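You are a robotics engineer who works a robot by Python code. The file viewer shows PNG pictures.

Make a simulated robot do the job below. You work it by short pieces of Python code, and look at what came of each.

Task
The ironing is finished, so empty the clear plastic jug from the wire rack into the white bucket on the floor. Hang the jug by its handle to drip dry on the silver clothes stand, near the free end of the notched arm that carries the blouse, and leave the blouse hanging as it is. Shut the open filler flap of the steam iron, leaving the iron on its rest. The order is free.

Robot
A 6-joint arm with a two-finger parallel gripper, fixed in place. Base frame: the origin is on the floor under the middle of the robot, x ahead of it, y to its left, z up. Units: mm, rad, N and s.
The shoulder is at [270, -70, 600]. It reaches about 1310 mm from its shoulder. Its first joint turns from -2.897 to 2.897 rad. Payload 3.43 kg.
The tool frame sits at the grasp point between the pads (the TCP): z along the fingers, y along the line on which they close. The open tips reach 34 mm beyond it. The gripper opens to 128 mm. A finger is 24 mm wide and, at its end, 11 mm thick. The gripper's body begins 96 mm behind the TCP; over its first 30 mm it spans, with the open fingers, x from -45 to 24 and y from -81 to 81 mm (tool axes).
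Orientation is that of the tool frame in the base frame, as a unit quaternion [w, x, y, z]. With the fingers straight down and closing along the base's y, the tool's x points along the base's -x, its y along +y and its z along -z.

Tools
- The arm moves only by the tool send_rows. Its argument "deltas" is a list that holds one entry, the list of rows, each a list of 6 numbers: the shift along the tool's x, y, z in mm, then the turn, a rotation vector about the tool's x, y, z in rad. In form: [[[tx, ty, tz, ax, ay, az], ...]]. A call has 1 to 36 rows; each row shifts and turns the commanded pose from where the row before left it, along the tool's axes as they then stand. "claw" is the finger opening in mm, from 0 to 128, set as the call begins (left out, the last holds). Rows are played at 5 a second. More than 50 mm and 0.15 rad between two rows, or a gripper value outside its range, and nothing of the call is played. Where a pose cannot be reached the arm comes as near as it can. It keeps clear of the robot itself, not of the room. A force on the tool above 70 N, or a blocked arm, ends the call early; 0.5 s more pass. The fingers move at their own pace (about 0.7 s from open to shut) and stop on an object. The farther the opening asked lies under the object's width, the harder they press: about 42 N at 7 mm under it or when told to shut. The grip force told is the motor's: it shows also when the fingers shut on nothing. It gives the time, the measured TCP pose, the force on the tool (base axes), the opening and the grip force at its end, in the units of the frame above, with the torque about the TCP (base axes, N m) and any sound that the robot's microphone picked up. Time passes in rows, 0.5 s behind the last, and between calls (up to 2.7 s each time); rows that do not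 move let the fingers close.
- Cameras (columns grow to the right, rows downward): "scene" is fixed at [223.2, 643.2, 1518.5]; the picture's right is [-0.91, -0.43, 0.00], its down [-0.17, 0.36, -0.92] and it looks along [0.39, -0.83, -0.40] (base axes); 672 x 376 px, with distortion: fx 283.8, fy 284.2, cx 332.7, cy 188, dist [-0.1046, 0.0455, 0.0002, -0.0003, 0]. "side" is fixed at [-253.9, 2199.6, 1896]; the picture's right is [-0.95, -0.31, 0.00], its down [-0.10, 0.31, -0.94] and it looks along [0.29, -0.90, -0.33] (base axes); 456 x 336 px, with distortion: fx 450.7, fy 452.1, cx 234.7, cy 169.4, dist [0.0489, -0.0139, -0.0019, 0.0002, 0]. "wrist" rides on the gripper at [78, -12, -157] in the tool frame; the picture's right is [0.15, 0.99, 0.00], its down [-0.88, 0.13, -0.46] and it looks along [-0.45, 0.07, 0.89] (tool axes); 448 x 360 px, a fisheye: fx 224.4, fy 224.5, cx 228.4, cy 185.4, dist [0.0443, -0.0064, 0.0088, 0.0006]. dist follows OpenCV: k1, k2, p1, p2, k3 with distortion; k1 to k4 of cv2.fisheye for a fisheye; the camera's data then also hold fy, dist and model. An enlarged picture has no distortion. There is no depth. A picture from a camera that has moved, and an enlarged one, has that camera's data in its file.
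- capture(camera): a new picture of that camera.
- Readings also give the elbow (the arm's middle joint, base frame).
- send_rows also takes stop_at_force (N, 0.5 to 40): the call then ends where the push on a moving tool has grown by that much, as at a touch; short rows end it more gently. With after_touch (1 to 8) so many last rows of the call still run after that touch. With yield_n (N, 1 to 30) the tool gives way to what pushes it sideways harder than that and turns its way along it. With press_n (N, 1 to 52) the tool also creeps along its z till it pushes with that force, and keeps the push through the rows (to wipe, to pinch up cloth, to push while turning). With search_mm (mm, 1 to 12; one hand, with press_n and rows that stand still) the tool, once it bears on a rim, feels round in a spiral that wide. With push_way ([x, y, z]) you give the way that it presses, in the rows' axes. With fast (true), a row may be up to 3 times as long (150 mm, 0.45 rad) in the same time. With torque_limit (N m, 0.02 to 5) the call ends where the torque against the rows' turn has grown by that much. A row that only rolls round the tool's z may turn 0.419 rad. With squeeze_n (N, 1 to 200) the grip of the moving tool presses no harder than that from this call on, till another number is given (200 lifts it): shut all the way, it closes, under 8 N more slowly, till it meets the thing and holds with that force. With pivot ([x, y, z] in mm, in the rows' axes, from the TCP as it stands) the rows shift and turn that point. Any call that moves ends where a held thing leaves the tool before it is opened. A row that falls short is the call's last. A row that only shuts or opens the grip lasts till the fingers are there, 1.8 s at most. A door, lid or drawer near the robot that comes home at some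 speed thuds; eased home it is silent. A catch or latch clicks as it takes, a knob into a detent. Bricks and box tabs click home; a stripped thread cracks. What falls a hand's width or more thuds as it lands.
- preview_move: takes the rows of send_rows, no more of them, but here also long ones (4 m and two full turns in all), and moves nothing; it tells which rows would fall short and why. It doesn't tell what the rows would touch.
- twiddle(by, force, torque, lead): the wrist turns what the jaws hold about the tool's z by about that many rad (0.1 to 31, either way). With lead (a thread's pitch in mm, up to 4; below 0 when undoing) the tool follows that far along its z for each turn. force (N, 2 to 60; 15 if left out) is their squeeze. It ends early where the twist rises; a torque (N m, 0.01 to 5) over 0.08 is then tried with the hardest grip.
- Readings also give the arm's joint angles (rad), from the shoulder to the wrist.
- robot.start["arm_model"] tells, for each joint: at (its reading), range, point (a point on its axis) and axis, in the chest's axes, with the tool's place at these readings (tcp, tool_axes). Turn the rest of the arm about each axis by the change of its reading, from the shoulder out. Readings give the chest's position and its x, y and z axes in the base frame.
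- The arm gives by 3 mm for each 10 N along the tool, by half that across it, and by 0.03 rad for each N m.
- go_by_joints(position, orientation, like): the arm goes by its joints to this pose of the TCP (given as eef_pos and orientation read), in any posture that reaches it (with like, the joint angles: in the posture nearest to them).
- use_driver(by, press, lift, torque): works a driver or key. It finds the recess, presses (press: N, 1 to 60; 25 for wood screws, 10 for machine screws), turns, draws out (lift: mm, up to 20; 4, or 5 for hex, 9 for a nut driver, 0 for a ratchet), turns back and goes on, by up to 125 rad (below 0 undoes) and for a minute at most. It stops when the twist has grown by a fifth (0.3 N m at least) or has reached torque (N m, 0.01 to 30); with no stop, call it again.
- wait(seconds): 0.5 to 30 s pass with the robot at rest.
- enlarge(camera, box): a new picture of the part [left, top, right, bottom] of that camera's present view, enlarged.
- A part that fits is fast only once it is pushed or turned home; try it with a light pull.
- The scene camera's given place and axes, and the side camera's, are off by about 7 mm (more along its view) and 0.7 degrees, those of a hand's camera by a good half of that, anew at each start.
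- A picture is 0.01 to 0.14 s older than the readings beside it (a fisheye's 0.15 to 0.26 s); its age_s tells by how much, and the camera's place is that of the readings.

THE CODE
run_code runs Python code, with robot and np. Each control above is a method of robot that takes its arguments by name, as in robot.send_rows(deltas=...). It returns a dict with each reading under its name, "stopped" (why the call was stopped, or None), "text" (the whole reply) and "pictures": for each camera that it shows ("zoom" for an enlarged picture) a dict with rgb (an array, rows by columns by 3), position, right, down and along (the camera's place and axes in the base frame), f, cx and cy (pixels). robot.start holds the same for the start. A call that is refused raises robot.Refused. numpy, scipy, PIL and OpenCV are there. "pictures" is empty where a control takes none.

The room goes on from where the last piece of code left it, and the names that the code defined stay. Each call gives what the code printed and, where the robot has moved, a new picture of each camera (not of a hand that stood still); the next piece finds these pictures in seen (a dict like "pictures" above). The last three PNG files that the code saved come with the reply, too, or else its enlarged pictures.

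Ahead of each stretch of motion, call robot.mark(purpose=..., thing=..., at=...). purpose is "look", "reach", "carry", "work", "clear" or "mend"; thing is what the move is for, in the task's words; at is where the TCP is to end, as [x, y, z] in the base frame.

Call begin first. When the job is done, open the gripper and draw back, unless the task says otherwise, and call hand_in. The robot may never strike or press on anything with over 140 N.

Request:
begin()

```text
The code runs in /workdir/runs/start0.
time: 0.0
eef_pos: [822.1, -51.6, 925.5]
orientation: [-0.001, 0.0, 1.0, 0.0]
contact_force: [0.1, 0.8, -0.3]
torque: [0.02, -0.01, -0.02]
opening: 127.9
grasp_force: 0.0
joint angles: [-0.033, 0.028, 0.0, 1.616, 0.0, 1.497, 0.033]
elbow: [331.8, -63.2, 1172.6]
chest position: [271.1, -1.4, 598.0]
chest axes: [[1.0, 0.0, -0.0016], [0.0, 1.0, 0.0007], [0.0016, -0.0007, 1.0]]
at 0 s; pictures: scene, wrist, side
```

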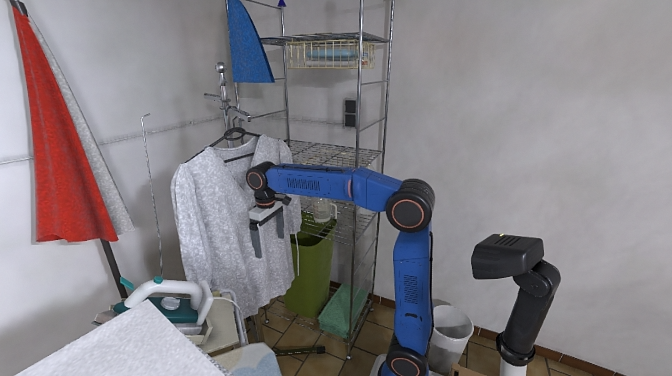

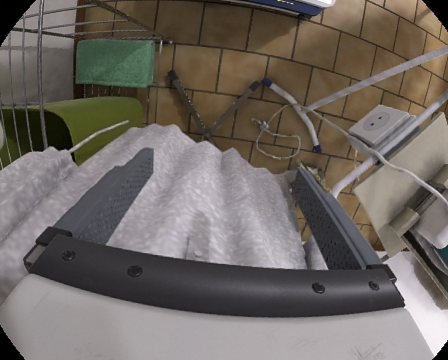

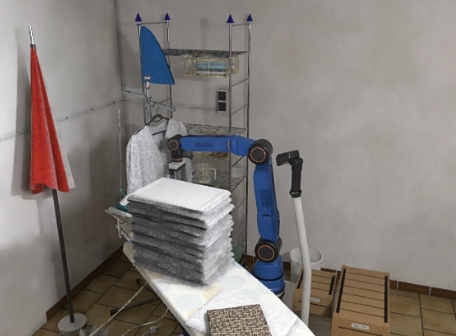

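```python
print(robot.start.keys())
print(robot.start['arm_model'])
for k,p in robot.start['pictures'].items(): print(k,{a:b for a,b in p.items() if a!='rgb'})
from PIL import Image
def zoom(cam,box,name=None):
    r=robot.enlarge(camera=cam,box=box); p=r['pictures']['zoom']
    if name: Image.fromarray(p['rgb']).save(name+'.png')
    print(name,p['rgb'].shape,{a:b for a,b in p.items() if a!='rgb'})
    return p
zs_jug=zoom('scene',[280,175,370,255],'a')
zs_stand=zoom('scene',[180,55,290,165],'b')
zs_iron=zoom('scene',[100,255,240,355],'c')
```

```text
dict_keys(['stopped', 'text', 'time', 'eef_pos', 'orientation', 'contact_force', 'torque', 'opening', 'grasp_force', 'joint angles', 'elbow', 'chest position', 'chest axes', 'pictures', 'arm_model'])
{'at': [-0.03351, 0.02845, 0.0, 1.61565, 0.0, 1.49679, 0.03368], 'range': [[-2.86234, 2.86234], [-1.46608, 2.05949], [0.0, 0.0], [0.03491, 2.56563], [-2.86234, 2.86234], [-2.00713, 2.00713], [-3.00197, 3.00197]], 'point': [[-0.7, -69.7, -163.3], [-1.0, -69.6, 1.7], [3.7, -69.3, 173.3], [59.3, -67.2, 572.7], [218.1, -61.8, 606.2], [548.6, -50.7, 582.5], [548.7, -50.8, 512.5]], 'axis': [[0.0016, -0.0007, -1.0], [-0.0335, 0.9994, -0.0007], [0.0, 0.0, 0.0], [-0.0335, 0.9994, -0.0007], [0.9969, 0.0334, -0.0717], [-0.0335, 0.9994, -0.0007], [0.0023, -0.0006, -1.0]], 'slides': [False, False, False, False, False, False, False], 'tcp': [549.2, -50.9, 331.5], 'tool_axes': [[-1.0, 0.0001, -0.0023], [0.0001, 1.0, -0.0006], [0.0023, -0.0006, -1.0]]}
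scene {'position': array([ 223.2,  643.2, 1518.5]), 'right': array([-0.9051, -0.4252,  0.    ]), 'down': array([-0.1692,  0.3603, -0.9174]), 'along': array([ 0.39  , -0.8303, -0.3981]), 'f': 283.8, 'cx': 332.7, 'cy': 188.0, 'fy': 284.2, 'dist': array([-0.1046,  0.0455,  0.0002, -0.0003,  0.    ]), 'model': 'radial', 'age_s': 0.105}
wrist {'position': array([ 744.4,  -63.5, 1084.3]), 'right': array([-1.458e-01,  9.893e-01,  2.000e-04]), 'down': array([0.8808, 0.1298, 0.4552]), 'along': array([ 0.4503,  0.0666, -0.8904]), 'f': 224.4, 'cx': 228.4, 'cy': 185.4, 'fy': 224.5, 'dist': array([ 0.0443, -0.0064,  0.0088,  0.0006]), 'model': 'fisheye', 'age_s': 0.19}
side {'position': array([-253.9, 2199.6, 1896. ]), 'right': array([-0.9504, -0.311 ,  0.    ]), 'down': array([-0.1028,  0.3142, -0.9438]), 'along': array([ 0.2936, -0.8969, -0.3306]), 'f': 450.7, 'cx': 234.7, 'cy': 169.4, 'fy': 452.1, 'dist': array([ 0.0489, -0.0139, -0.0019,  0.0002,  0.    ]), 'model': 'radial', 'age_s': 0.098}
a (378, 672, 3) {'position': array([ 223.2,  643.2, 1518.5]), 'right': array([-0.9051, -0.4252,  0.    ]), 'down': array([-0.1692,  0.3603, -0.9174]), 'along': array([ 0.39  , -0.8303, -0.3981]), 'f': 1330.0, 'cx': 372.3, 'cy': 61.1, 'age_s': 0.105}
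b (378, 672, 3) {'position': array([ 223.2,  643.2, 1518.5]), 'right': array([-0.9051, -0.4252,  0.    ]), 'down': array([-0.1692,  0.3603, -0.9174]), 'along': array([ 0.39  , -0.8303, -0.3981]), 'f': 924.2, 'cx': 665.7, 'cy': 452.5, 'age_s': 0.105}
c (378, 672, 3) {'position': array([ 223.2,  643.2, 1518.5]), 'right': array([-0.9051, -0.4252,  0.    ]), 'down': array([-0.1692,  0.3603, -0.9174]), 'along': array([ 0.39  , -0.8303, -0.3981]), 'f': 980.8, 'cx': 926.1, 'cy': -234.9, 'age_s': 0.105}
at 0 s; pictures: a.png, b.png, c.png
```

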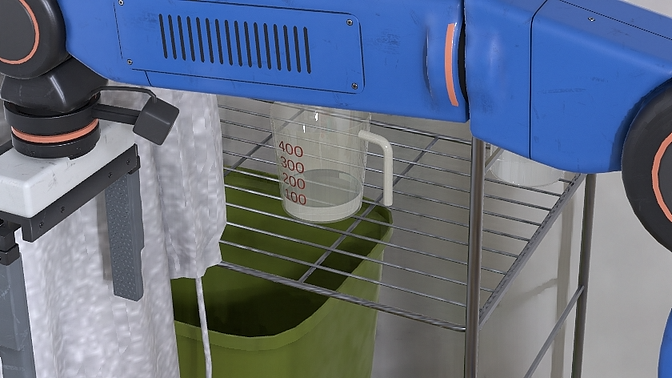

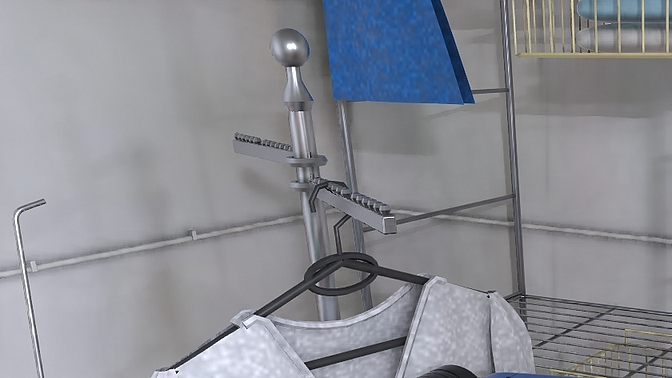

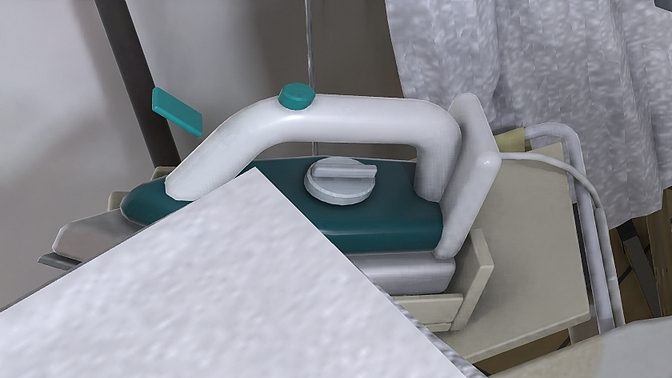

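```python
zd_jug=zoom('side',[170,145,250,205],'a')
zd_stand=zoom('side',[115,70,195,140],'b')
zd_iron=zoom('side',[95,185,170,250],'c')
```

```text
a (334, 456, 3) {'position': array([-253.9, 2199.6, 1896. ]), 'right': array([-0.9504, -0.311 ,  0.    ]), 'down': array([-0.1028,  0.3142, -0.9438]), 'along': array([ 0.2936, -0.8969, -0.3306]), 'f': 2517.4, 'cx': 365.6, 'cy': 135.5, 'age_s': 0.098}
b (334, 456, 3) {'position': array([-253.9, 2199.6, 1896. ]), 'right': array([-0.9504, -0.311 ,  0.    ]), 'down': array([-0.1028,  0.3142, -0.9438]), 'along': array([ 0.2936, -0.8969, -0.3306]), 'f': 2164.1, 'cx': 609.2, 'cy': 473.7, 'age_s': 0.098}
c (334, 456, 3) {'position': array([-253.9, 2199.6, 1896. ]), 'right': array([-0.9504, -0.311 ,  0.    ]), 'down': array([-0.1028,  0.3142, -0.9438]), 'along': array([ 0.2936, -0.8969, -0.3306]), 'f': 2328.9, 'cx': 754.1, 'cy': -80.6, 'age_s': 0.098}
at 0 s; pictures: a.png, b.png, c.png
```

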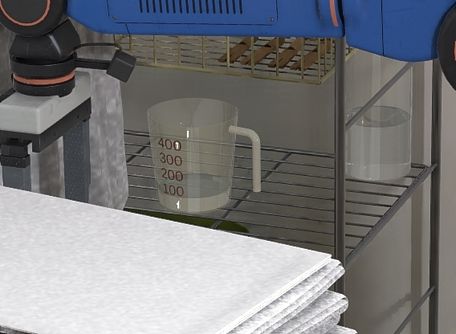

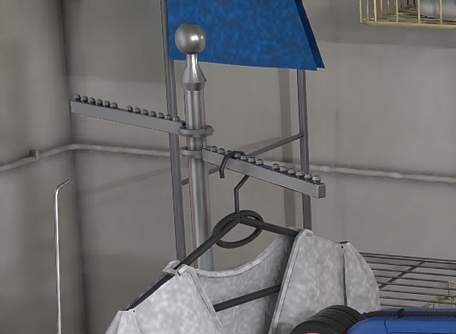

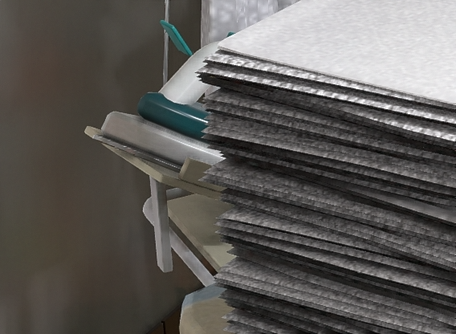

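```python
import cv2
from scipy.spatial.transform import Rotation as Rot
np.set_printoptions(precision=3,suppress=True)
def ray(p,uv):
    K=np.array([[p['f'],0,p['cx']],[0,p.get('fy',p['f']),p['cy']],[0,0,1.]])
    u=np.array(uv,float).reshape(1,1,2)
    if p.get('model')=='fisheye': x=cv2.fisheye.undistortPoints(u,K,np.array(p['dist'],float))[0,0]
    elif 'dist' in p: x=cv2.undistortPointsIter(u,K,np.array(p['dist'],float),None,None,(3,100,1e-9))[0,0]
    else: x=[(uv[0]-p['cx'])/p['f'],(uv[1]-p['cy'])/p['f']]
    d=p['along']+x[0]*p['right']+x[1]*p['down']
    return np.array(p['position']),d/np.linalg.norm(d)
def proj(p,X):
    X=np.atleast_2d(X).astype(float)-p['position']
    c=np.stack([X@p['right'],X@p['down'],X@p['along']],1)
    K=np.array([[p['f'],0,p['cx']],[0,p.get('fy',p['f']),p['cy']],[0,0,1.]])
    if p.get('model')=='fisheye': u=cv2.fisheye.projectPoints(c.reshape(-1,1,3),np.zeros(3),np.zeros(3),K,np.array(p['dist'],float))[0]
    else: u=cv2.projectPoints(c,np.zeros(3),np.zeros(3),K,np.array(p.get('dist',np.zeros(5)),float))[0]
    return u.reshape(-1,2)
def tri(*obs):
    A=np.zeros((3,3));b=np.zeros(3);rs=[ray(*o) for o in obs]
    for o,d in rs:
        M=np.eye(3)-np.outer(d,d);A+=M;b+=M@o
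    X=np.linalg.solve(A,b)
    return X,[round(float(np.linalg.norm(np.cross(X-o,d))),1) for o,d in rs]
def onz(p,uv,z):
    o,d=ray(p,uv);return o+d*(z-o[2])/d[2]
print('handle bottom',tri((zs_jug,(388,205)),(zd_jug,(257,191))))
print('handle root',tri((zs_jug,(362,134)),(zd_jug,(231,129))))
print('jug bottom',tri((zs_jug,(322,203)),(zd_jug,(195,201))))
print('ball',tri((zs_stand,(290,47)),(zd_stand,(190,38))))
print('arm end',tri((zs_stand,(390,225)),(zd_stand,(322,190))))
print('arm root',tri((zs_stand,(306,186)),(zd_stand,(196,152))))
print('flap tip',tri((zs_iron,(154,97)),(zd_iron,(166,23))))
print('flap hinge',tri((zs_iron,(201,127)),(zd_iron,(189,54))))
zs_jug2=zoom('scene',[270,180,382,243],'a')
zs_arm=zoom('scene',[200,90,270,130],'b')
zs_buck=zoom('scene',[400,285,510,376],'c')
```

```text
handle bottom (array([ 748.668, -483.211,  817.365]), [14.4, 14.4])
handle root (array([ 794.807, -517.086,  878.845]), [14.7, 14.7])
jug bottom (array([ 849.336, -526.741,  774.979]), [13.9, 13.9])
ball (array([1065.75 , -182.789, 1523.388]), [0.5, 0.5])
arm end (array([ 830.267,  -43.428, 1373.874]), [4.6, 4.6])
arm root (array([1064.067, -175.335, 1380.554]), [4.2, 4.2])
flap tip (array([ 929.544,  392.39 , 1051.034]), [9.4, 9.4])
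flap hinge (array([ 916.123,  378.748, 1016.445]), [8.1, 8.1])
a (378, 672, 3) {'position': array([ 223.2,  643.2, 1518.5]), 'right': array([-0.905, -0.425,  0.   ]), 'down': array([-0.169,  0.36 , -0.917]), 'along': array([ 0.39 , -0.83 , -0.398]), 'f': 1688.2, 'cx': 376.3, 'cy': 47.9, 'age_s': 0.105}
b (378, 672, 3) {'position': array([ 223.2,  643.2, 1518.5]), 'right': array([-0.905, -0.425,  0.   ]), 'down': array([-0.169,  0.36 , -0.917]), 'along': array([ 0.39 , -0.83 , -0.398]), 'f': 2515.3, 'cx': 1223.6, 'cy': 895.9, 'age_s': 0.105}
c (378, 672, 3) {'position': array([ 223.2,  643.2, 1518.5]), 'right': array([-0.905, -0.425,  0.   ]), 'down': array([-0.169,  0.36 , -0.917]), 'along': array([ 0.39 , -0.83 , -0.398]), 'f': 1063.6, 'cx': -145.2, 'cy': -369.3, 'age_s': 0.105}
at 0 s; pictures: a.png, b.png, c.png
```

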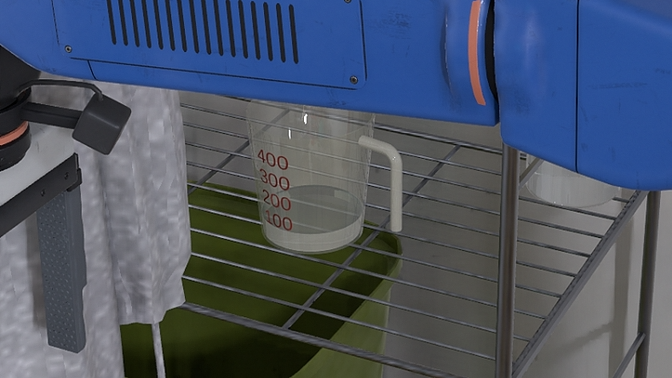

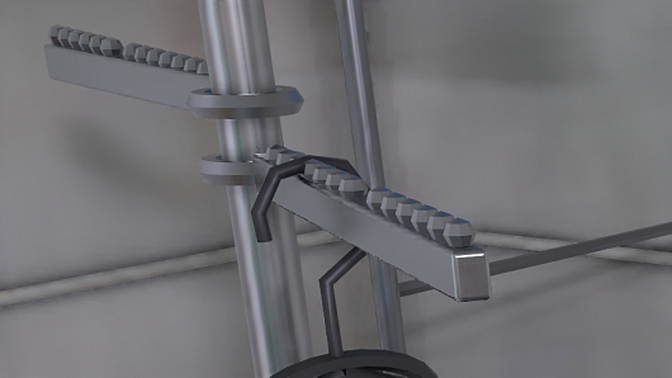

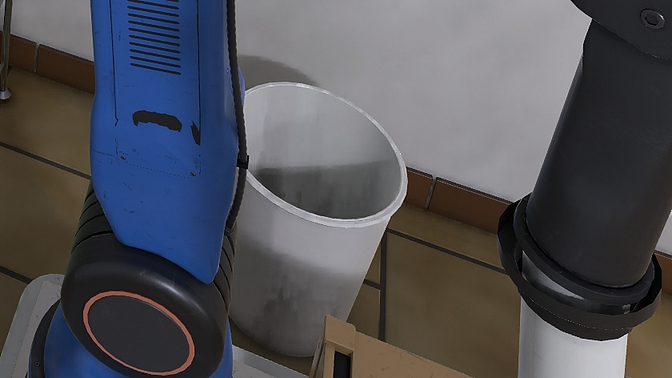

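```python
zd_buck=zoom('side',[250,225,350,300],'a')
zs_grip=zoom('scene',[220,185,330,265],'b')
zd_rack=zoom('side',[150,100,290,210],'c')
```

```text
a (334, 456, 3) {'position': array([-253.9, 2199.6, 1896. ]), 'right': array([-0.95 , -0.311,  0.   ]), 'down': array([-0.103,  0.314, -0.944]), 'along': array([ 0.294, -0.897, -0.331]), 'f': 2016.7, 'cx': -63.3, 'cy': -247.4, 'age_s': 0.098}
b (378, 672, 3) {'position': array([ 223.2,  643.2, 1518.5]), 'right': array([-0.905, -0.425,  0.   ]), 'down': array([-0.169,  0.36 , -0.917]), 'along': array([ 0.39 , -0.83 , -0.398]), 'f': 1311.8, 'cx': 608.5, 'cy': 14.2, 'age_s': 0.105}
c (334, 456, 3) {'position': array([-253.9, 2199.6, 1896. ]), 'right': array([-0.95 , -0.311,  0.   ]), 'down': array([-0.103,  0.314, -0.944]), 'along': array([ 0.294, -0.897, -0.331]), 'f': 1373.6, 'cx': 272.5, 'cy': 210.4, 'age_s': 0.098}
at 0 s; pictures: a.png, b.png, c.png
```

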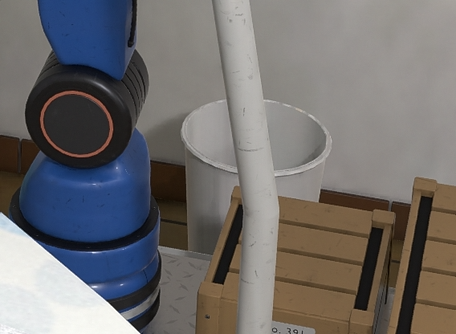

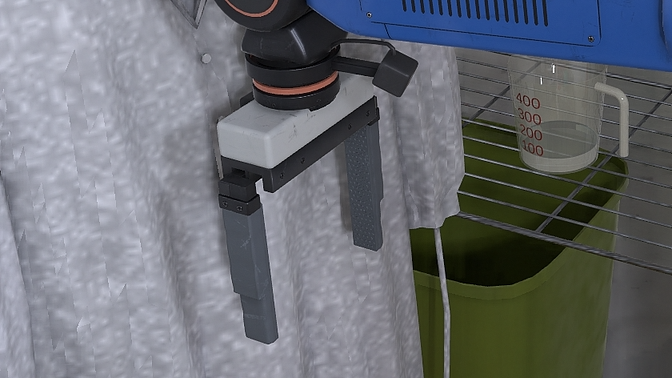

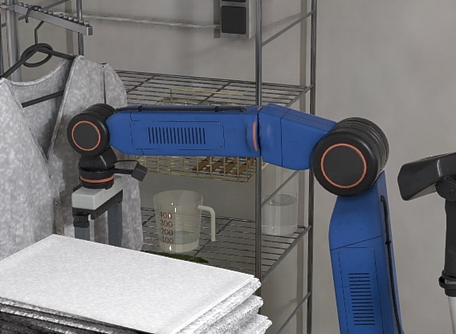

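```python
zs_rack=zoom('scene',[240,125,420,255],'a')
zs_top=zoom('scene',[240,0,420,110],'b')
zd_top=zoom('side',[125,5,265,105],'c')
```

```text
a (378, 672, 3) {'position': array([ 223.2,  643.2, 1518.5]), 'right': array([-0.905, -0.425,  0.   ]), 'down': array([-0.169,  0.36 , -0.917]), 'along': array([ 0.39 , -0.83 , -0.398]), 'f': 812.7, 'cx': 343.9, 'cy': 182.9, 'age_s': 0.105}
b (378, 672, 3) {'position': array([ 223.2,  643.2, 1518.5]), 'right': array([-0.905, -0.425,  0.   ]), 'down': array([-0.169,  0.36 , -0.917]), 'along': array([ 0.39 , -0.83 , -0.398]), 'f': 905.4, 'cx': 344.8, 'cy': 628.0, 'age_s': 0.105}
c (334, 456, 3) {'position': array([-253.9, 2199.6, 1896. ]), 'right': array([-0.95 , -0.311,  0.   ]), 'down': array([-0.103,  0.314, -0.944]), 'along': array([ 0.294, -0.897, -0.331]), 'f': 1473.1, 'cx': 357.0, 'cy': 536.8, 'age_s': 0.098}
at 0 s; pictures: a.png, b.png, c.png
```

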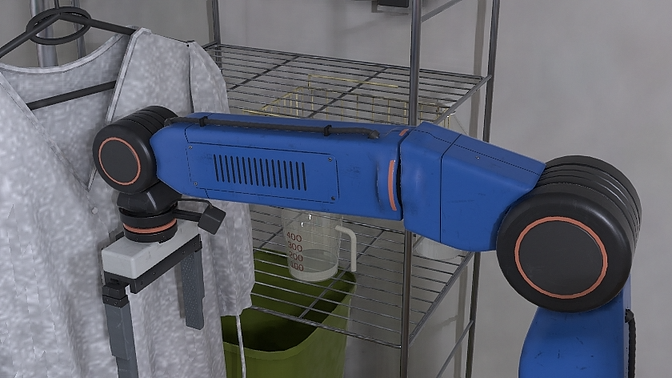

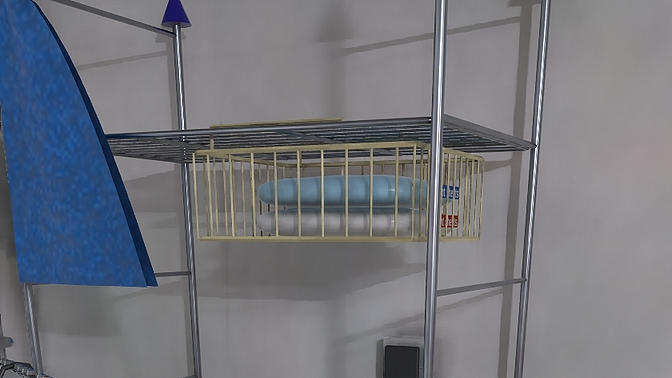

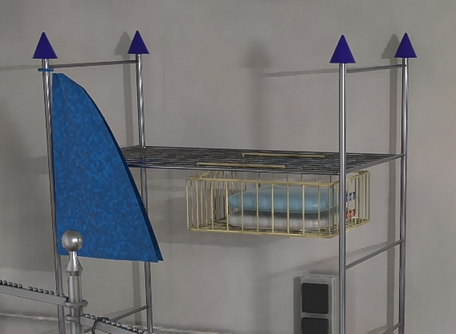

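```python
AM=robot.start['arm_model']; CP=np.array(robot.start['chest position']); CA=np.array(robot.start['chest axes']).T
q0=np.array(AM['at']); QR=np.array(AM['range']); JP=np.array(AM['point']); JA=np.array(AM['axis'])
def fk(q,all=False):
    R=np.eye(3);t=np.zeros(3);pts=[];axs=[];Ts=[]
    for i in range(7):
        pts.append(CP+CA@(R@JP[i]+t));axs.append(CA@R@JA[i])
        if i!=2:
            Ri=Rot.from_rotvec(JA[i]/np.linalg.norm(JA[i])*(q[i]-q0[i])).as_matrix()
            t=R@(JP[i]-Ri@JP[i])+t;R=R@Ri
    p=CP+CA@(R@np.array(AM['tcp'])+t);Rt=CA@R@np.array(AM['tool_axes']).T
    return (p,Rt,np.array(pts),np.array(axs)) if all else (p,Rt)
print(fk(q0,True))
_,_,pts0,axs0=fk(q0,True)
print('wrist ring',tri((zs_rack,(119,161)),(zd_rack,(86,135))))
print('elbow ring',tri((zs_rack,(561,257.5)),(zd_rack,(344,166))))
print('shoulder ring',tri((zs_buck,(138,333)),(zd_buck,(76.5,123.5))))
print('rack corner top',tri((zs_top,(533,147)),(zd_top,(404,156))))
print('rack corner mid',tri((zs_rack,(490,78)),(zd_rack,(311,88))))
print('rack corner low',tri((zs_jug2,(650,190)),(zd_jug,(436,166))))
print(proj(zs_grip,[[822.1,-51.6+69.5,891.5],[822.1,-51.6-69.5,891.5]]))
zs_r1=zoom('scene',[230,150,342,213],'a')
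zs_r2=zoom('scene',[352,175,464,238],'b')
zd_r1=zoom('side',[150,130,226,186],'c')
```

```text
(array([820.83 , -52.532, 928.586]), array([[-1.   ,  0.   ,  0.001],
       [ 0.   ,  1.   ,  0.   ],
       [-0.001,  0.   , -1.   ]]), array([[ 270.139,  -70.986,  434.652],
       [ 270.103,  -71.001,  599.653],
       [ 275.077,  -70.821,  771.246],
       [ 331.316,  -69.001, 1170.558],
       [ 490.17 ,  -63.624, 1203.808],
       [ 820.632,  -52.508, 1179.587],
       [ 820.62 ,  -52.559, 1109.587]]), array([[ 0.   ,  0.   , -1.   ],
       [-0.034,  0.999,  0.   ],
       [ 0.   ,  0.   ,  0.   ],
       [-0.034,  0.999,  0.   ],
       [ 0.997,  0.033, -0.073],
       [-0.034,  0.999,  0.   ],
       [ 0.001,  0.   , -1.   ]]))
wrist ring (array([ 849.243,  -53.939, 1166.86 ]), [9.3, 9.3])
elbow ring (array([ 314.307,   57.112, 1203.619]), [6.7, 6.7])
shoulder ring (array([265.492,  17.951, 622.055]), [9.9, 9.9])
rack corner top (array([ 605.4  , -768.238, 1634.149]), [11.0, 11.0])
rack corner mid (array([ 427.948, -122.127, 1288.44 ]), [6.8, 6.8])
rack corner low (array([ 557.417, -587.224,  841.934]), [9.8, 9.8])
[[247.053 339.518]
 [353.735 247.154]]
a (378, 672, 3) {'position': array([ 223.2,  643.2, 1518.5]), 'right': array([-0.905, -0.425,  0.   ]), 'down': array([-0.169,  0.36 , -0.917]), 'along': array([ 0.39 , -0.83 , -0.398]), 'f': 1676.8, 'cx': 616.1, 'cy': 227.7, 'age_s': 0.105}
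b (378, 672, 3) {'position': array([ 223.2,  643.2, 1518.5]), 'right': array([-0.905, -0.425,  0.   ]), 'down': array([-0.169,  0.36 , -0.917]), 'along': array([ 0.39 , -0.83 , -0.398]), 'f': 1654.4, 'cx': -112.7, 'cy': 78.5, 'age_s': 0.105}
c (334, 456, 3) {'position': array([-253.9, 2199.6, 1896. ]), 'right': array([-0.95 , -0.311,  0.   ]), 'down': array([-0.103,  0.314, -0.944]), 'along': array([ 0.294, -0.897, -0.331]), 'f': 2698.7, 'cx': 507.1, 'cy': 234.6, 'age_s': 0.098}
at 0 s; pictures: a.png, b.png, c.png
```

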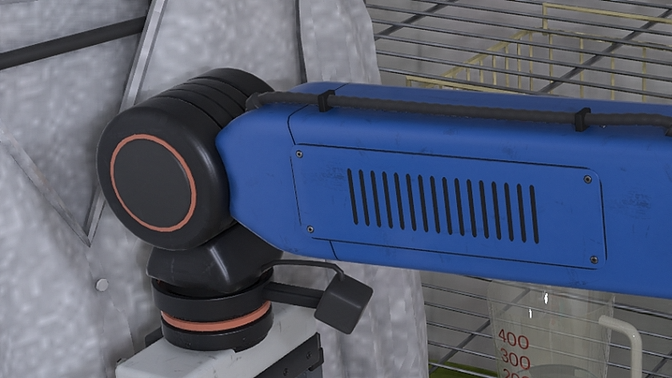

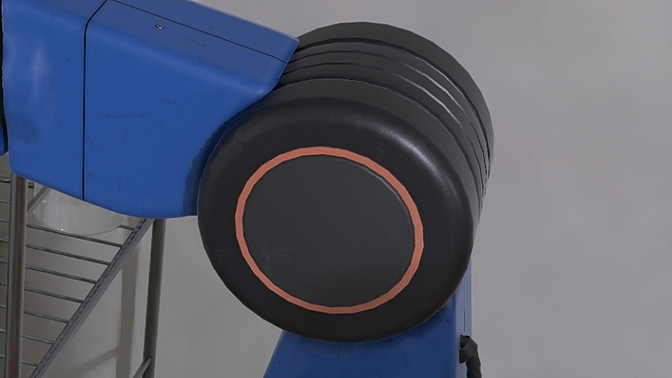

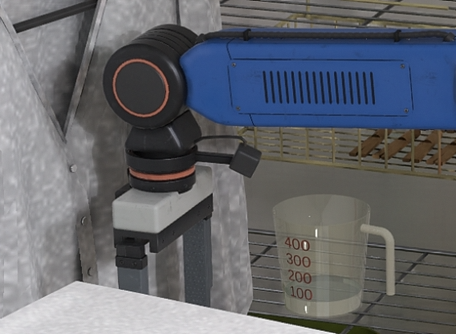

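```python
from scipy.optimize import least_squares
CAL={'scene':np.zeros(6),'side':np.zeros(6),'wrist':np.zeros(6)}
def camof(p):
    if np.allclose(p['position'],[223.2,643.2,1518.5],atol=1): return 'scene'
    if np.allclose(p['position'],[-253.9,2199.6,1896.],atol=1): return 'side'
    return 'wrist'
def cor(p,cal=None):
    c=(cal or CAL)[camof(p)]
    B=np.stack([p['right'],p['down'],p['along']],1)
    B2=B@Rot.from_rotvec(c[3:]).as_matrix()
    q=dict(p);q['position']=p['position']+B@c[:3];q['right'],q['down'],q['along']=B2.T
    return q
OBS={
 'wring':[(zs_r1,(153,183.5)),(zd_r1,(140.5,88.5))],
 'ering':[(zs_r2,(329.5,230)),(zd_rack,(344,166))],
 'sring':[(zs_buck,(138,333)),(zd_buck,(76.5,123.5))],
 's1':[(zs_r1,(300,154)),(zd_r1,(235,58))],
 's2':[(zs_r1,(310,229)),(zd_r1,(237,110))],
 's3':[(zs_r1,(588,180)),(zd_r1,(404,66))],
 's4':[(zs_r1,(594,259)),(zd_r1,(404,111))],
 'button':[(zs_r1,(102,284)),(zd_r1,(72.5,168))],
 'hbot':[(zs_jug2,(396,231)),(zd_r1,(390.5,294))],
 'ball':[(zs_stand,(290,47)),(zd_stand,(190,38))],
 'armend':[(zs_arm,(473,276)),(zd_stand,(322,190))],
 'flaptip':[(zs_iron,(156,87)),(zd_iron,(172,25))],
 'racktop':[(zs_top,(533,147)),(zd_top,(404,156))],
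 'rackrung':[(zs_top,(524,281)),(zd_top,(403,242))],
 'cone':[(zs_top,(177,24)),(zd_top,(138.5,53))],
 'tipL':[(zs_grip,(262,337))],'tipR':[(zs_grip,(368,245))],
}
del OBS['flaptip']
ax=axs0[1]
PRI={'wring':([822.1,-51.6,1176.5],ax,2.),'ering':([331.8,-63.2,1172.6],ax,2.5),'sring':([270.1,-71,599.7],ax,2.5),
     'tipL':([822.1,17.9,891.5],None,1.5),'tipR':([822.1,-121.1,891.5],None,1.5)}
def BA(verbose=True):
    names=list(OBS)
    X0=[np.array(PRI[n][0],float) if n in PRI else tri(*[(cor(p),uv) for p,uv in OBS[n]])[0] for n in names]
    def unpack(v): return {k:v[6*i:6*i+6] for i,k in enumerate(['scene','side','wrist'])},v[18:].reshape(-1,3)
    def res(v,det=False):
        cal,X=unpack(v);r=[];D={}
        for k,c in cal.items():
            s=0.55 if k=='wrist' else 1
            r+=list(c/(s*np.array([5,5,8,.009,.009,.009])))
        for n,x in zip(names,X):
            e=[]
            for p,uv in OBS[n]: e+=list((proj(cor(p,cal),x)[0]-uv)/max(1.0,p['f']*(0.0015 if camof(p)=='wrist' else 0.0006)))
            if n in PRI:
                d=x-PRI[n][0]
                if PRI[n][1] is not None: d=d-PRI[n][1]*(d@PRI[n][1])
                e+=list(d/PRI[n][2])
            D[n]=np.round(e,1);r+=e
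        return D if det else np.array(r)
    v0=np.concatenate([CAL['scene'],CAL['side'],CAL['wrist'],np.ravel(X0)])
    s=least_squares(res,v0,loss='soft_l1',f_scale=2,x_scale=np.concatenate([[1,1,1,.001,.001,.001]*3,np.ones(3*len(names))]))
    cal,X=unpack(s.x);CAL.update(cal)
    if verbose:
        print(CAL)
        for (n,e),x in zip(res(s.x,True).items(),X): print(n,x.round(1),e)
    return dict(zip(names,X))
PT=BA()
def T(*obs): return tri(*[(cor(p),uv) for p,uv in obs])
def Z(p,uv,z): return onz(cor(p),uv,z)
def P(p,X): return proj(cor(p),X)
print('jug bottom',T((zs_jug,(322,203)),(zd_jug,(195,201))))
print('handle root',T((zs_jug,(362,134)),(zd_jug,(231,129))))
print('arm root',T((zs_stand,(306,186)),(zd_stand,(196,152))))
print('flap tip',T((zs_iron,(154,97)),(zd_iron,(166,23))))
print('flap hinge',T((zs_iron,(201,127)),(zd_iron,(189,54))))
print('rack corner mid',T((zs_rack,(490,78)),(zd_rack,(311,88))))
print('rack corner low',T((zs_jug2,(650,190)),(zd_jug,(436,166))))
```

```text
{'scene': array([-6.236, -2.451,  0.839, -0.004, -0.005, -0.   ]), 'side': array([ 1.292,  1.275,  2.063, -0.004,  0.004, -0.003]), 'wrist': array([-0., -0.,  0.,  0.,  0.,  0.])}
wring [ 820.9  -10.6 1176.7] [ 0.   0.1 -0.1 -0.3  0.1  0.   0.1]
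ering [ 328.3   -9.5 1170.8] [-0.1  0.1 -0.2 -0.9 -0.7 -0.  -0.7]
sring [266.9   2.7 599.9] [ 0.1 -0.1 -0.4  0.2 -0.3 -0.   0.1]
s1 [ 723.3  -13.2 1209.5] [-0.3 -0.6  0.8  3. ]
s2 [ 730.3  -26.  1160.5] [ 0.1  0.2 -0.3 -0.5]
s3 [ 561.6  -21.1 1219.6] [ 0.1  0.1 -0.2 -0.2]
s4 [ 565.7  -35.  1171.5] [-0.2 -0.1  0.6  0.4]
button [ 928.7  -73.4 1067. ] [-0. -0.  0.  0.]
hbot [ 748.2 -480.9  809.6] [-0.2 -0.1  0.4  0.2]
ball [1022.2 -124.6 1521.3] [-0.2  0.4  0.3 -0.6]
armend [ 789.    19.6 1381.7] [ 0.  -0.1 -0.   0.3]
racktop [ 600.1 -740.6 1626.3] [ 0.5  0.1 -0.7 -0.1]
rackrung [ 601.6 -749.4 1453.1] [ 0.3  0.1 -0.5 -0.1]
cone [1184.9 -754.4 1817.2] [-0.2  0.1  0.3 -0.2]
tipL [822.4  17.9 891.8] [0.1 0.1 0.2 0.  0.2]
tipR [ 822.1 -121.1  891.6] [ 0.  0.  0. -0.  0.]
jug bottom (array([ 841.314, -507.488,  775.675]), [0.2, 0.2])
handle root (array([ 787.669, -498.574,  878.595]), [1.0, 1.0])
arm root (array([1018.82 , -114.743, 1385.156]), [0.3, 0.3])
flap tip (array([ 915.869,  404.518, 1054.602]), [0.5, 0.5])
flap hinge (array([ 903.161,  390.785, 1020.101]), [2.1, 2.1])
rack corner mid (array([ 580.546, -666.153, 1128.796]), [1.4, 1.4])
rack corner low (array([ 579.586, -664.715,  797.445]), [2.7, 2.7])
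at 0 s; pictures: none, as the robot has not moved
```

```python
W0=robot.start['pictures']['wrist'];S0=robot.start['pictures']['scene'];D0=robot.start['pictures']['side']
zw_l=zoom('wrist',[0,0,200,160],'a')
zw_r=zoom('wrist',[300,80,448,290],'b')
zs_floor=zoom('scene',[220,270,400,376],'c')
```

```text
a (448, 448, 3) {'position': array([ 744.4,  -63.5, 1084.3]), 'right': array([-0.146,  0.989,  0.   ]), 'down': array([0.881, 0.13 , 0.455]), 'along': array([ 0.45 ,  0.067, -0.89 ]), 'f': 220.6, 'cx': 472.9, 'cy': 472.9, 'age_s': 0.19}
b (448, 448, 3) {'position': array([ 744.4,  -63.5, 1084.3]), 'right': array([-0.146,  0.989,  0.   ]), 'down': array([0.881, 0.13 , 0.455]), 'along': array([ 0.45 ,  0.067, -0.89 ]), 'f': 310.7, 'cx': -61.8, 'cy': 224.8, 'age_s': 0.19}
c (378, 672, 3) {'position': array([ 223.2,  643.2, 1518.5]), 'right': array([-0.905, -0.425,  0.   ]), 'down': array([-0.169,  0.36 , -0.917]), 'along': array([ 0.39 , -0.83 , -0.398]), 'f': 934.5, 'cx': 414.9, 'cy': -272.2, 'age_s': 0.105}
at 0 s; pictures: a.png, b.png, c.png
```

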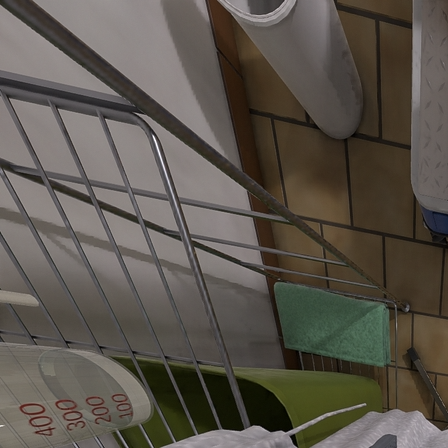

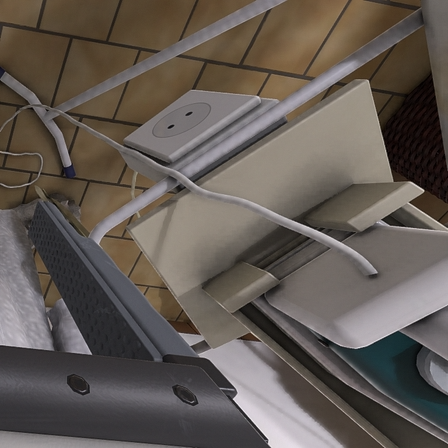

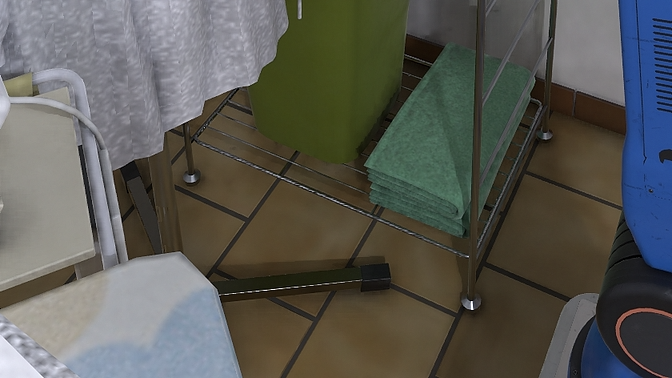

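```python
OBS['hbot'].append((zw_l,(38,302)))
OBS['foot']=[(zs_floor,(471,303)),(zw_l,(406,308))]
PRI['foot']=None;del PRI['foot']
OBS['cordend']=[(zs_floor,(300,18)),(zw_l,(366,405))]
OBS['towelA']=[(zs_floor,(366,166)),(zw_l,(382,366))]
OBS['towelB']=[(zs_floor,(448,43)),(zw_l,(286,347))]
OBS['restcorner']=[(zs_iron,(589,314)),(zw_r,(367,81))]
PT=BA()
zw_j=zoom('wrist',[0,90,70,190],'a')
zw_b=zoom('wrist',[40,0,200,40],'b')
zs_fl=zoom('scene',[100,262,170,310],'c')
```

```text
{'scene': array([-8.058,  0.047, -0.354, -0.   , -0.004, -0.002]), 'side': array([ 1.371,  1.407,  1.205, -0.003,  0.003, -0.004]), 'wrist': array([ 0.992, -4.059,  4.806,  0.001,  0.006,  0.001])}
wring [ 821.1   -9.5 1177.2] [ 0.1  0.2 -0.1 -0.3  0.2  0.   0.3]
ering [ 328.8   -9.3 1171.1] [-0.   0.1 -0.2 -0.8 -0.5 -0.  -0.6]
sring [267.    1.  599.7] [-0.  -0.  -0.2  0.1 -0.3 -0.   0. ]
s1 [ 723.5  -11.7 1210.1] [-0.2 -0.6  0.8  3. ]
s2 [ 730.6  -25.  1161.1] [ 0.1  0.2 -0.3 -0.6]
s3 [ 561.6  -19.  1220.6] [ 0.1  0.1 -0.3 -0.3]
s4 [ 566.1  -33.9 1172.2] [-0.2 -0.1  0.6  0.4]
button [ 929.8  -73.6 1067.1] [ 0.   0.  -0.  -0.1]
hbot [ 755.  -496.5  803. ] [-0.1 -0.5  0.2  0.5  0.2 -0.2]
ball [1021.5 -120.9 1522.1] [-0.2  0.4  0.3 -0.7]
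armend [ 788.6   22.5 1382.3] [ 0.  -0.1 -0.1  0.4]
racktop [ 596.5 -722.9 1628.7] [ 0.6  0.1 -0.9 -0.1]
rackrung [ 595.5 -723.3 1457.8] [ 0.4  0.1 -0.6 -0.1]
cone [1180.  -742.1 1818.5] [-0.4  0.3  0.6 -0.4]
tipL [822.6  17.8 892. ] [ 0.1  0.2  0.3 -0.1  0.4]
tipR [ 822.4 -121.4  892.1] [ 0.   0.3  0.2 -0.2  0.4]
foot [ 597.7 -346.     8.2] [-0.3  0.1 -0.4 -0.4]
cordend [ 867.7 -289.7  555. ] [-0.4  0.1 -0.3 -0.5]
towelA [ 810.5 -380.6  184.4] [ 0.4 -0.1  0.5  0.7]
towelB [ 796.7 -700.8  199.5] [ 0.2 -0.1  0.3  0.2]
restcorner [702.8 274.3 810.6] [-0.1 -0.  -0.  -0.1]
a (448, 448, 3) {'position': array([ 744.4,  -63.5, 1084.3]), 'right': array([-0.146,  0.989,  0.   ]), 'down': array([0.881, 0.13 , 0.455]), 'along': array([ 0.45 ,  0.067, -0.89 ]), 'f': 581.7, 'cx': 929.6, 'cy': 409.3, 'age_s': 0.19}
b (448, 448, 3) {'position': array([ 744.4,  -63.5, 1084.3]), 'right': array([-0.146,  0.989,  0.   ]), 'down': array([0.881, 0.13 , 0.455]), 'along': array([ 0.45 ,  0.067, -0.89 ]), 'f': 348.5, 'cx': 498.4, 'cy': 598.5, 'age_s': 0.19}
c (378, 672, 3) {'position': array([ 223.2,  643.2, 1518.5]), 'right': array([-0.905, -0.425,  0.   ]), 'down': array([-0.169,  0.36 , -0.917]), 'along': array([ 0.39 , -0.83 , -0.398]), 'f': 2035.2, 'cx': 1826.0, 'cy': -549.5, 'age_s': 0.105}
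at 0 s; pictures: a.png, b.png, c.png
```

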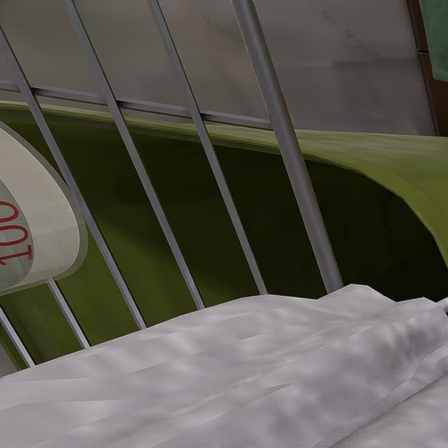

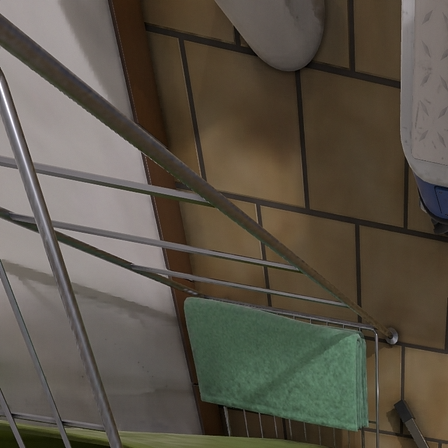

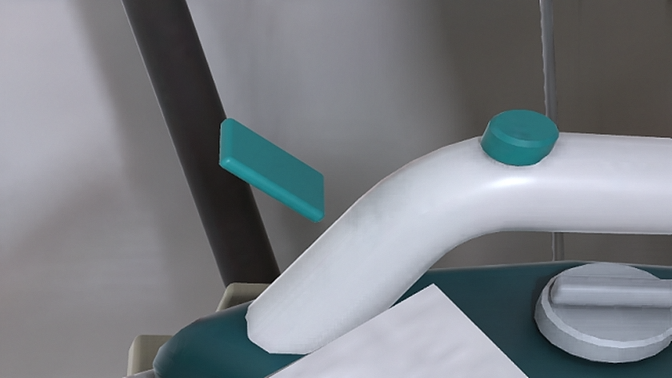

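```python
from PIL import ImageDraw
def show(p,box=None,s=3,name='a',pts=None,lines=None,grid=20,gamma=1.0):
    im=p['rgb'];h,w=im.shape[:2];box=box or [0,0,w,h]
    if gamma!=1: im=(255*(im/255.)**gamma).astype(np.uint8)
    I=Image.fromarray(im).crop(box);I=I.resize((int(I.width*s),int(I.height*s)),Image.BICUBIC);d=ImageDraw.Draw(I)
    f=lambda u:((u[0]+.5-box[0])*s,(u[1]+.5-box[1])*s)
    if grid:
        for x in range(-(-box[0]//grid)*grid,box[2],grid): d.line([f((x,box[1]-.5)),f((x,box[1]+8/s))],fill='yellow');d.text((f((x,0))[0]+2,8),str(x),fill='yellow')
        for y in range(-(-box[1]//grid)*grid,box[3],grid): d.line([f((box[0]-.5,y)),f((box[0]+8/s,y))],fill='yellow');d.text((10,f((0,y))[1]-5),str(y),fill='yellow')
        for x in range(-(-box[0]//grid)*grid,box[2],grid):
            for y in range(-(-box[1]//grid)*grid,box[3],grid): a=f((x,y));d.point([a,(a[0]+1,a[1]),(a[0],a[1]+1),(a[0]-1,a[1]),(a[0],a[1]-1)],fill='yellow')
    for L in lines or []: d.line([f(u) for u in P(p,L)],fill='red')
    if pts is not None:
        for u in P(p,pts): a=f(u);d.ellipse([a[0]-2,a[1]-2,a[0]+2,a[1]+2],outline='magenta')
    I.save(name+'.png')
zd_j=zoom('side',[168,145,244,201])
show(zd_j,[110,20,350,230],4,'a',gamma=.8)
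show(zs_jug2,[220,80,440,270],4,'b')
zd_arm=zoom('side',[115,80,191,136])
show(zd_arm,[170,100,380,220],4,'c')
```

```text
None (334, 456, 3) {'position': array([-253.9, 2199.6, 1896. ]), 'right': array([-0.95 , -0.311,  0.   ]), 'down': array([-0.103,  0.314, -0.944]), 'along': array([ 0.294, -0.897, -0.331]), 'f': 2698.7, 'cx': 399.5, 'cy': 145.3, 'age_s': 0.098}
None (334, 456, 3) {'position': array([-253.9, 2199.6, 1896. ]), 'right': array([-0.95 , -0.311,  0.   ]), 'down': array([-0.103,  0.314, -0.944]), 'along': array([ 0.294, -0.897, -0.331]), 'f': 2702.8, 'cx': 716.1, 'cy': 532.6, 'age_s': 0.098}
at 0 s; pictures: a.png, b.png, c.png
```

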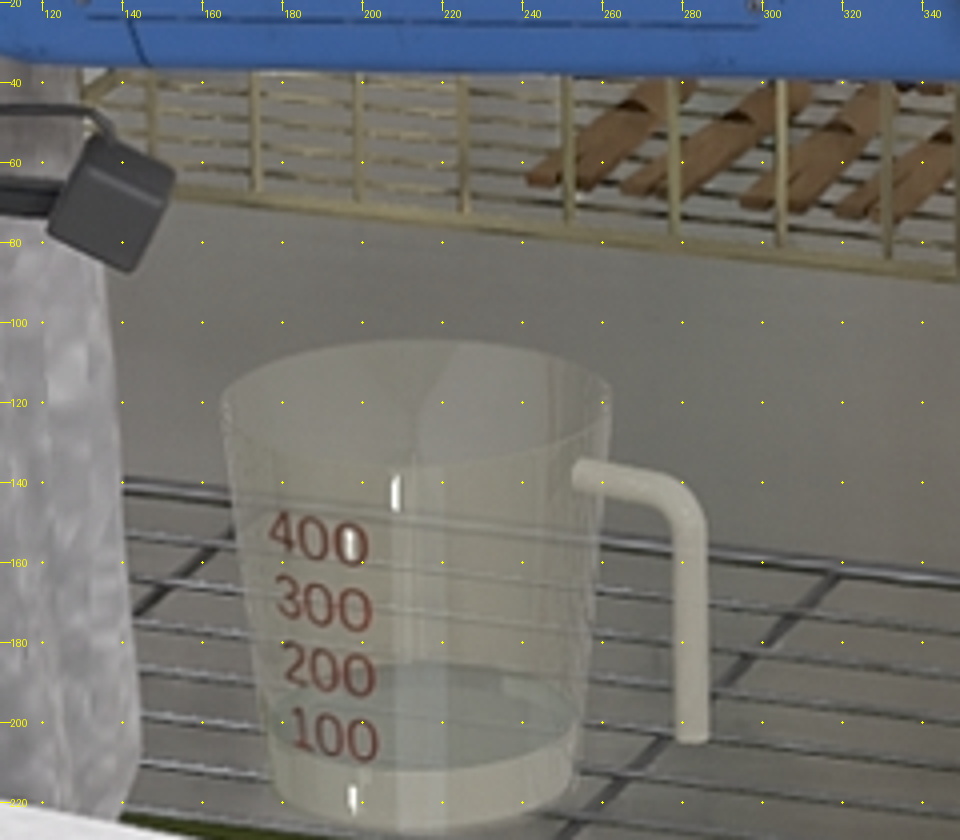

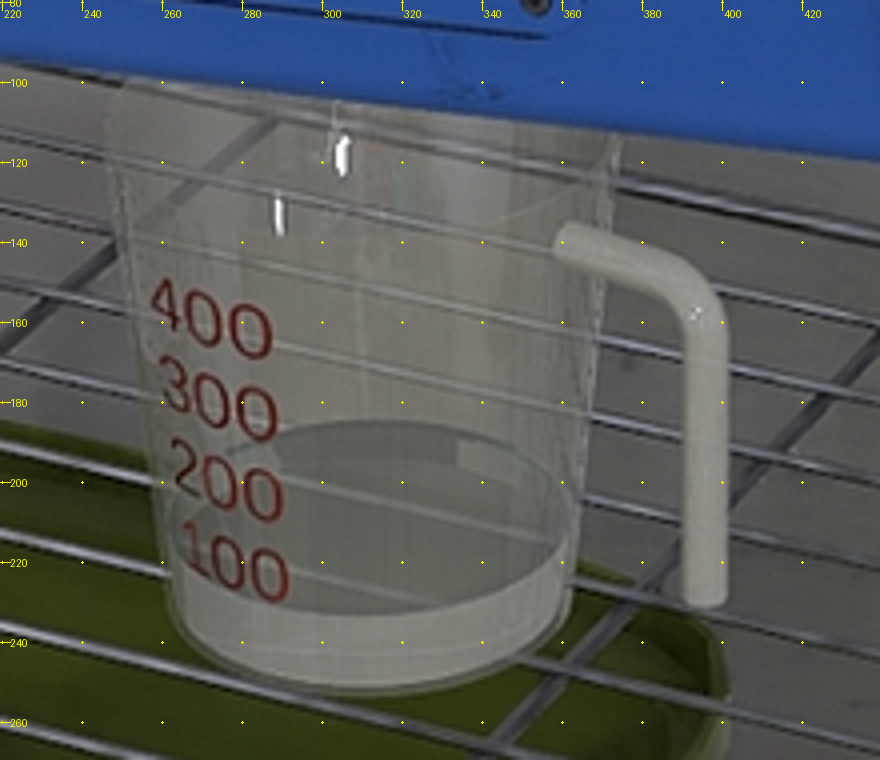

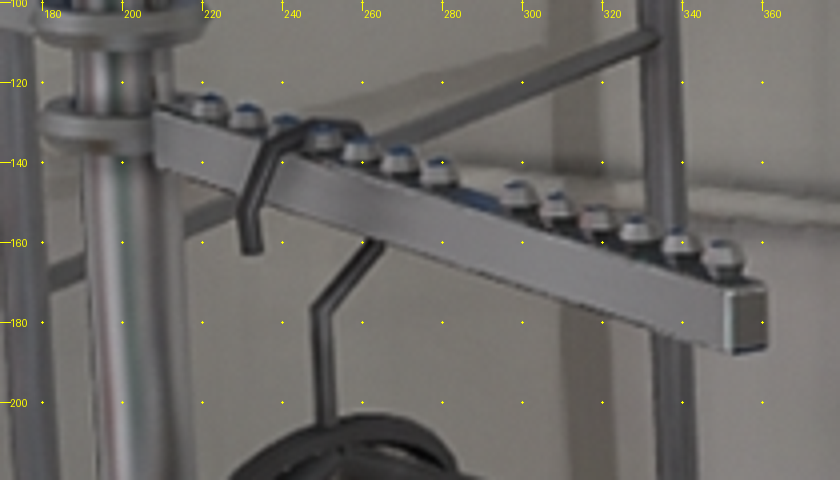

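```python
def circ(c,r,n=180,R=np.eye(3)):
    a=np.linspace(0,2*np.pi,n+1);return np.array(c)+np.stack([r*np.cos(a),r*np.sin(a),0*a],1)@R.T
def dcurve(p,C,uv):
    U=P(p,C);A=U[:-1];B=U[1:];uv=np.array(uv,float)
    t=np.clip(((uv-A)*(B-A)).sum(1)/((B-A)**2).sum(1),0,1);Q=A+t[:,None]*(B-A);d=np.linalg.norm(Q-uv,axis=1);i=d.argmin()
    e=B[i]-A[i];f=uv-A[i]
    return d[i]*np.sign(e[0]*f[1]-e[1]*f[0])
OBS['n4']=[(zs_jug2,(281.5,162.5)),(zd_j,(196.5,155.5)),(zw_l,(30,409))]
OBS['n3']=[(zs_jug2,(283.3,183.3)),(zd_j,(197.5,172)),(zw_l,(67,405))]
OBS['n2']=[(zs_jug2,(285,203.5)),(zd_j,(198.5,188.5)),(zw_l,(95,401))]
OBS['hbot']=[(zs_jug2,(396,229)),(zd_j,(282.5,203.8)),(zw_l,(35,301))]
PT=BA(False)
for n in ['n4','n3','n2','hbot']: print(n,T(*OBS[n]))
rimo=[(zd_j,u) for u in [(164.5,120),(180,109.5),(215,104.2),(245,107.5),(262,118),(240,132.5),(200,136),(180,132.5)]]+[(zs_jug2,u) for u in [(245.5,110),(251,99.5),(345,133.5),(365,125)]]
boto=[(zd_j,u) for u in [(177,216),(190,224.5),(212,227.5),(240,223.5),(253.5,213)]]+[(zs_jug2,u) for u in [(260.5,228),(270,242.5),(290,251),(312,253),(340,248),(358,237),(362.5,228)]]+[(zw_l,(153,411)),(zw_l,(140,382)),(zw_j,(87,238)),(zw_j,(60,178))]
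def rj(v):
    x,y,z,h,r0,r1=v
    return [dcurve(p,circ([x,y,z+h],r1),u) for p,u in rimo]+[dcurve(p,circ([x,y,z],r0),u) for p,u in boto]
s=least_squares(rj,[835,-520,770,115,42,54]);print(s.x,s.fun)
JG=s.x
print('handle root',T((zs_jug2,(360,139)),(zd_j,(253.5,137.5))))
print('handle bend',T((zs_jug2,(393,153)),(zd_j,(279,143.5))))
bo=[(zs_buck,u) for u in [(250,89),(290,82),(340,96),(385,132),(407,180),(395,212),(350,227),(300,215),(260,190)]]+[(zd_buck,u) for u in [(181,132),(195,109),(220,100),(280,101),(315,117),(332,142),(315,166),(280,175),(220,167),(190,149)]]+[(zw_l,u) for u in [(262,26),(285,17),(296,2),(235,17)]]
s=least_squares(lambda v:[dcurve(p,circ(v[:3],v[3]),u) for p,u in bo],[170,-520,300,125]);print(s.x,s.fun);BK=s.x
print('bucket base',Z(zs_buck,(300,358),0),Z(zw_l,(340,139),0))
print('wall base',Z(zs_buck,(430,208),0),Z(zs_buck,(490,228),0),Z(zs_floor,(600,126),0))
print('rack feet',Z(zs_floor,(471,303),8),Z(zs_floor,(544,135),8),Z(zs_floor,(192,177),8))
print('knob last',T((zs_arm,(458,233)),(zd_arm,(350,164.5))))
print('knob 6',T((zs_arm,(379,198)),(zd_arm,(298.7,149))))
print('knob 7',T((zs_arm,(352,187)),(zd_arm,(279,143))))
print('end',T((zs_arm,(473,276)),(zd_arm,(356,178.5))))
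print('hook tip',T((zs_arm,(264,240)),(zd_arm,(232.5,162.5))))
print('basket',T((zs_rack,(308,76)),(zd_rack,(166,91))))
zd_bs=zoom('side',[165,115,255,180],'a')
zs_bs=zoom('scene',[285,135,397,198],'b')
zs_low=zoom('scene',[280,190,392,253],'c')
```

```text
n4 (array([ 843.42 , -457.651,  866.75 ]), [0.4, 0.7, 0.8])
n3 (array([ 843.701, -459.864,  845.614]), [0.4, 0.5, 0.1])
n2 (array([ 843.454, -461.626,  825.347]), [0.3, 0.6, 0.3])
hbot (array([ 755.474, -496.115,  804.364]), [0.5, 0.7, 0.6])
[ 844.066 -510.534  777.274  114.564   44.974   55.501] [ 0.005 -0.422  0.074  0.104  0.325 -0.251  0.538  0.319 -0.62   0.54
 -0.559  0.272 -0.705 -0.298 -0.082 -0.34  -0.44   0.178 -0.458  0.04
  0.08  -0.063 -0.013  0.291 -0.069 -0.526  0.719 -0.113]
handle root (array([ 793.057, -504.826,  877.865]), [0.1, 0.1])
handle bend (array([ 756.661, -491.618,  878.922]), [0.7, 0.7])
[ 115.887 -564.176  298.095  115.346] [-0.468  0.04  -0.061 -1.808 -1.129  0.483  0.886 -0.154 -0.303 -0.095
  0.64   0.604  1.551  0.411  0.248  0.853  0.587  0.071 -0.312 -0.279
 -0.751 -0.327  1.285]
bucket base [  80.888 -481.426   -0.   ] [ 200.289 -553.167    0.   ]
wall base [ -86.711 -819.027    0.   ] [-170.714 -820.349    0.   ] [ 504.06  -815.541    0.   ]
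rack feet [ 598.178 -345.583    8.   ] [ 598.907 -736.507    8.   ] [1179.353 -348.415    8.   ]
knob last (array([ 798.284,   15.448, 1393.795]), [0.2, 0.2])
knob 6 (array([ 870.647,  -28.154, 1394.738]), [0.3, 0.3])
knob 7 (array([ 900.119,  -46.791, 1394.627]), [0.0, 0.0])
end (array([ 791.668,   18.188, 1381.662]), [0.1, 0.1])
hook tip (array([ 953.53 ,  -54.255, 1371.43 ]), [0.3, 0.3])
basket (array([ 939.495, -685.518, 1086.728]), [0.1, 0.1])
a (334, 456, 3) {'position': array([-253.9, 2199.6, 1896. ]), 'right': array([-0.95 , -0.311,  0.   ]), 'down': array([-0.103,  0.314, -0.944]), 'along': array([ 0.294, -0.897, -0.331]), 'f': 2286.3, 'cx': 353.1, 'cy': 277.4, 'age_s': 0.098}
b (378, 672, 3) {'position': array([ 223.2,  643.2, 1518.5]), 'right': array([-0.905, -0.425,  0.   ]), 'down': array([-0.169,  0.36 , -0.917]), 'along': array([ 0.39 , -0.83 , -0.398]), 'f': 1688.2, 'cx': 285.8, 'cy': 317.7, 'age_s': 0.105}
c (378, 672, 3) {'position': array([ 223.2,  643.2, 1518.5]), 'right': array([-0.905, -0.425,  0.   ]), 'down': array([-0.169,  0.36 , -0.917]), 'along': array([ 0.39 , -0.83 , -0.398]), 'f': 1685.9, 'cx': 316.0, 'cy': -11.9, 'age_s': 0.105}
at 0 s; pictures: a.png, b.png, c.png
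```

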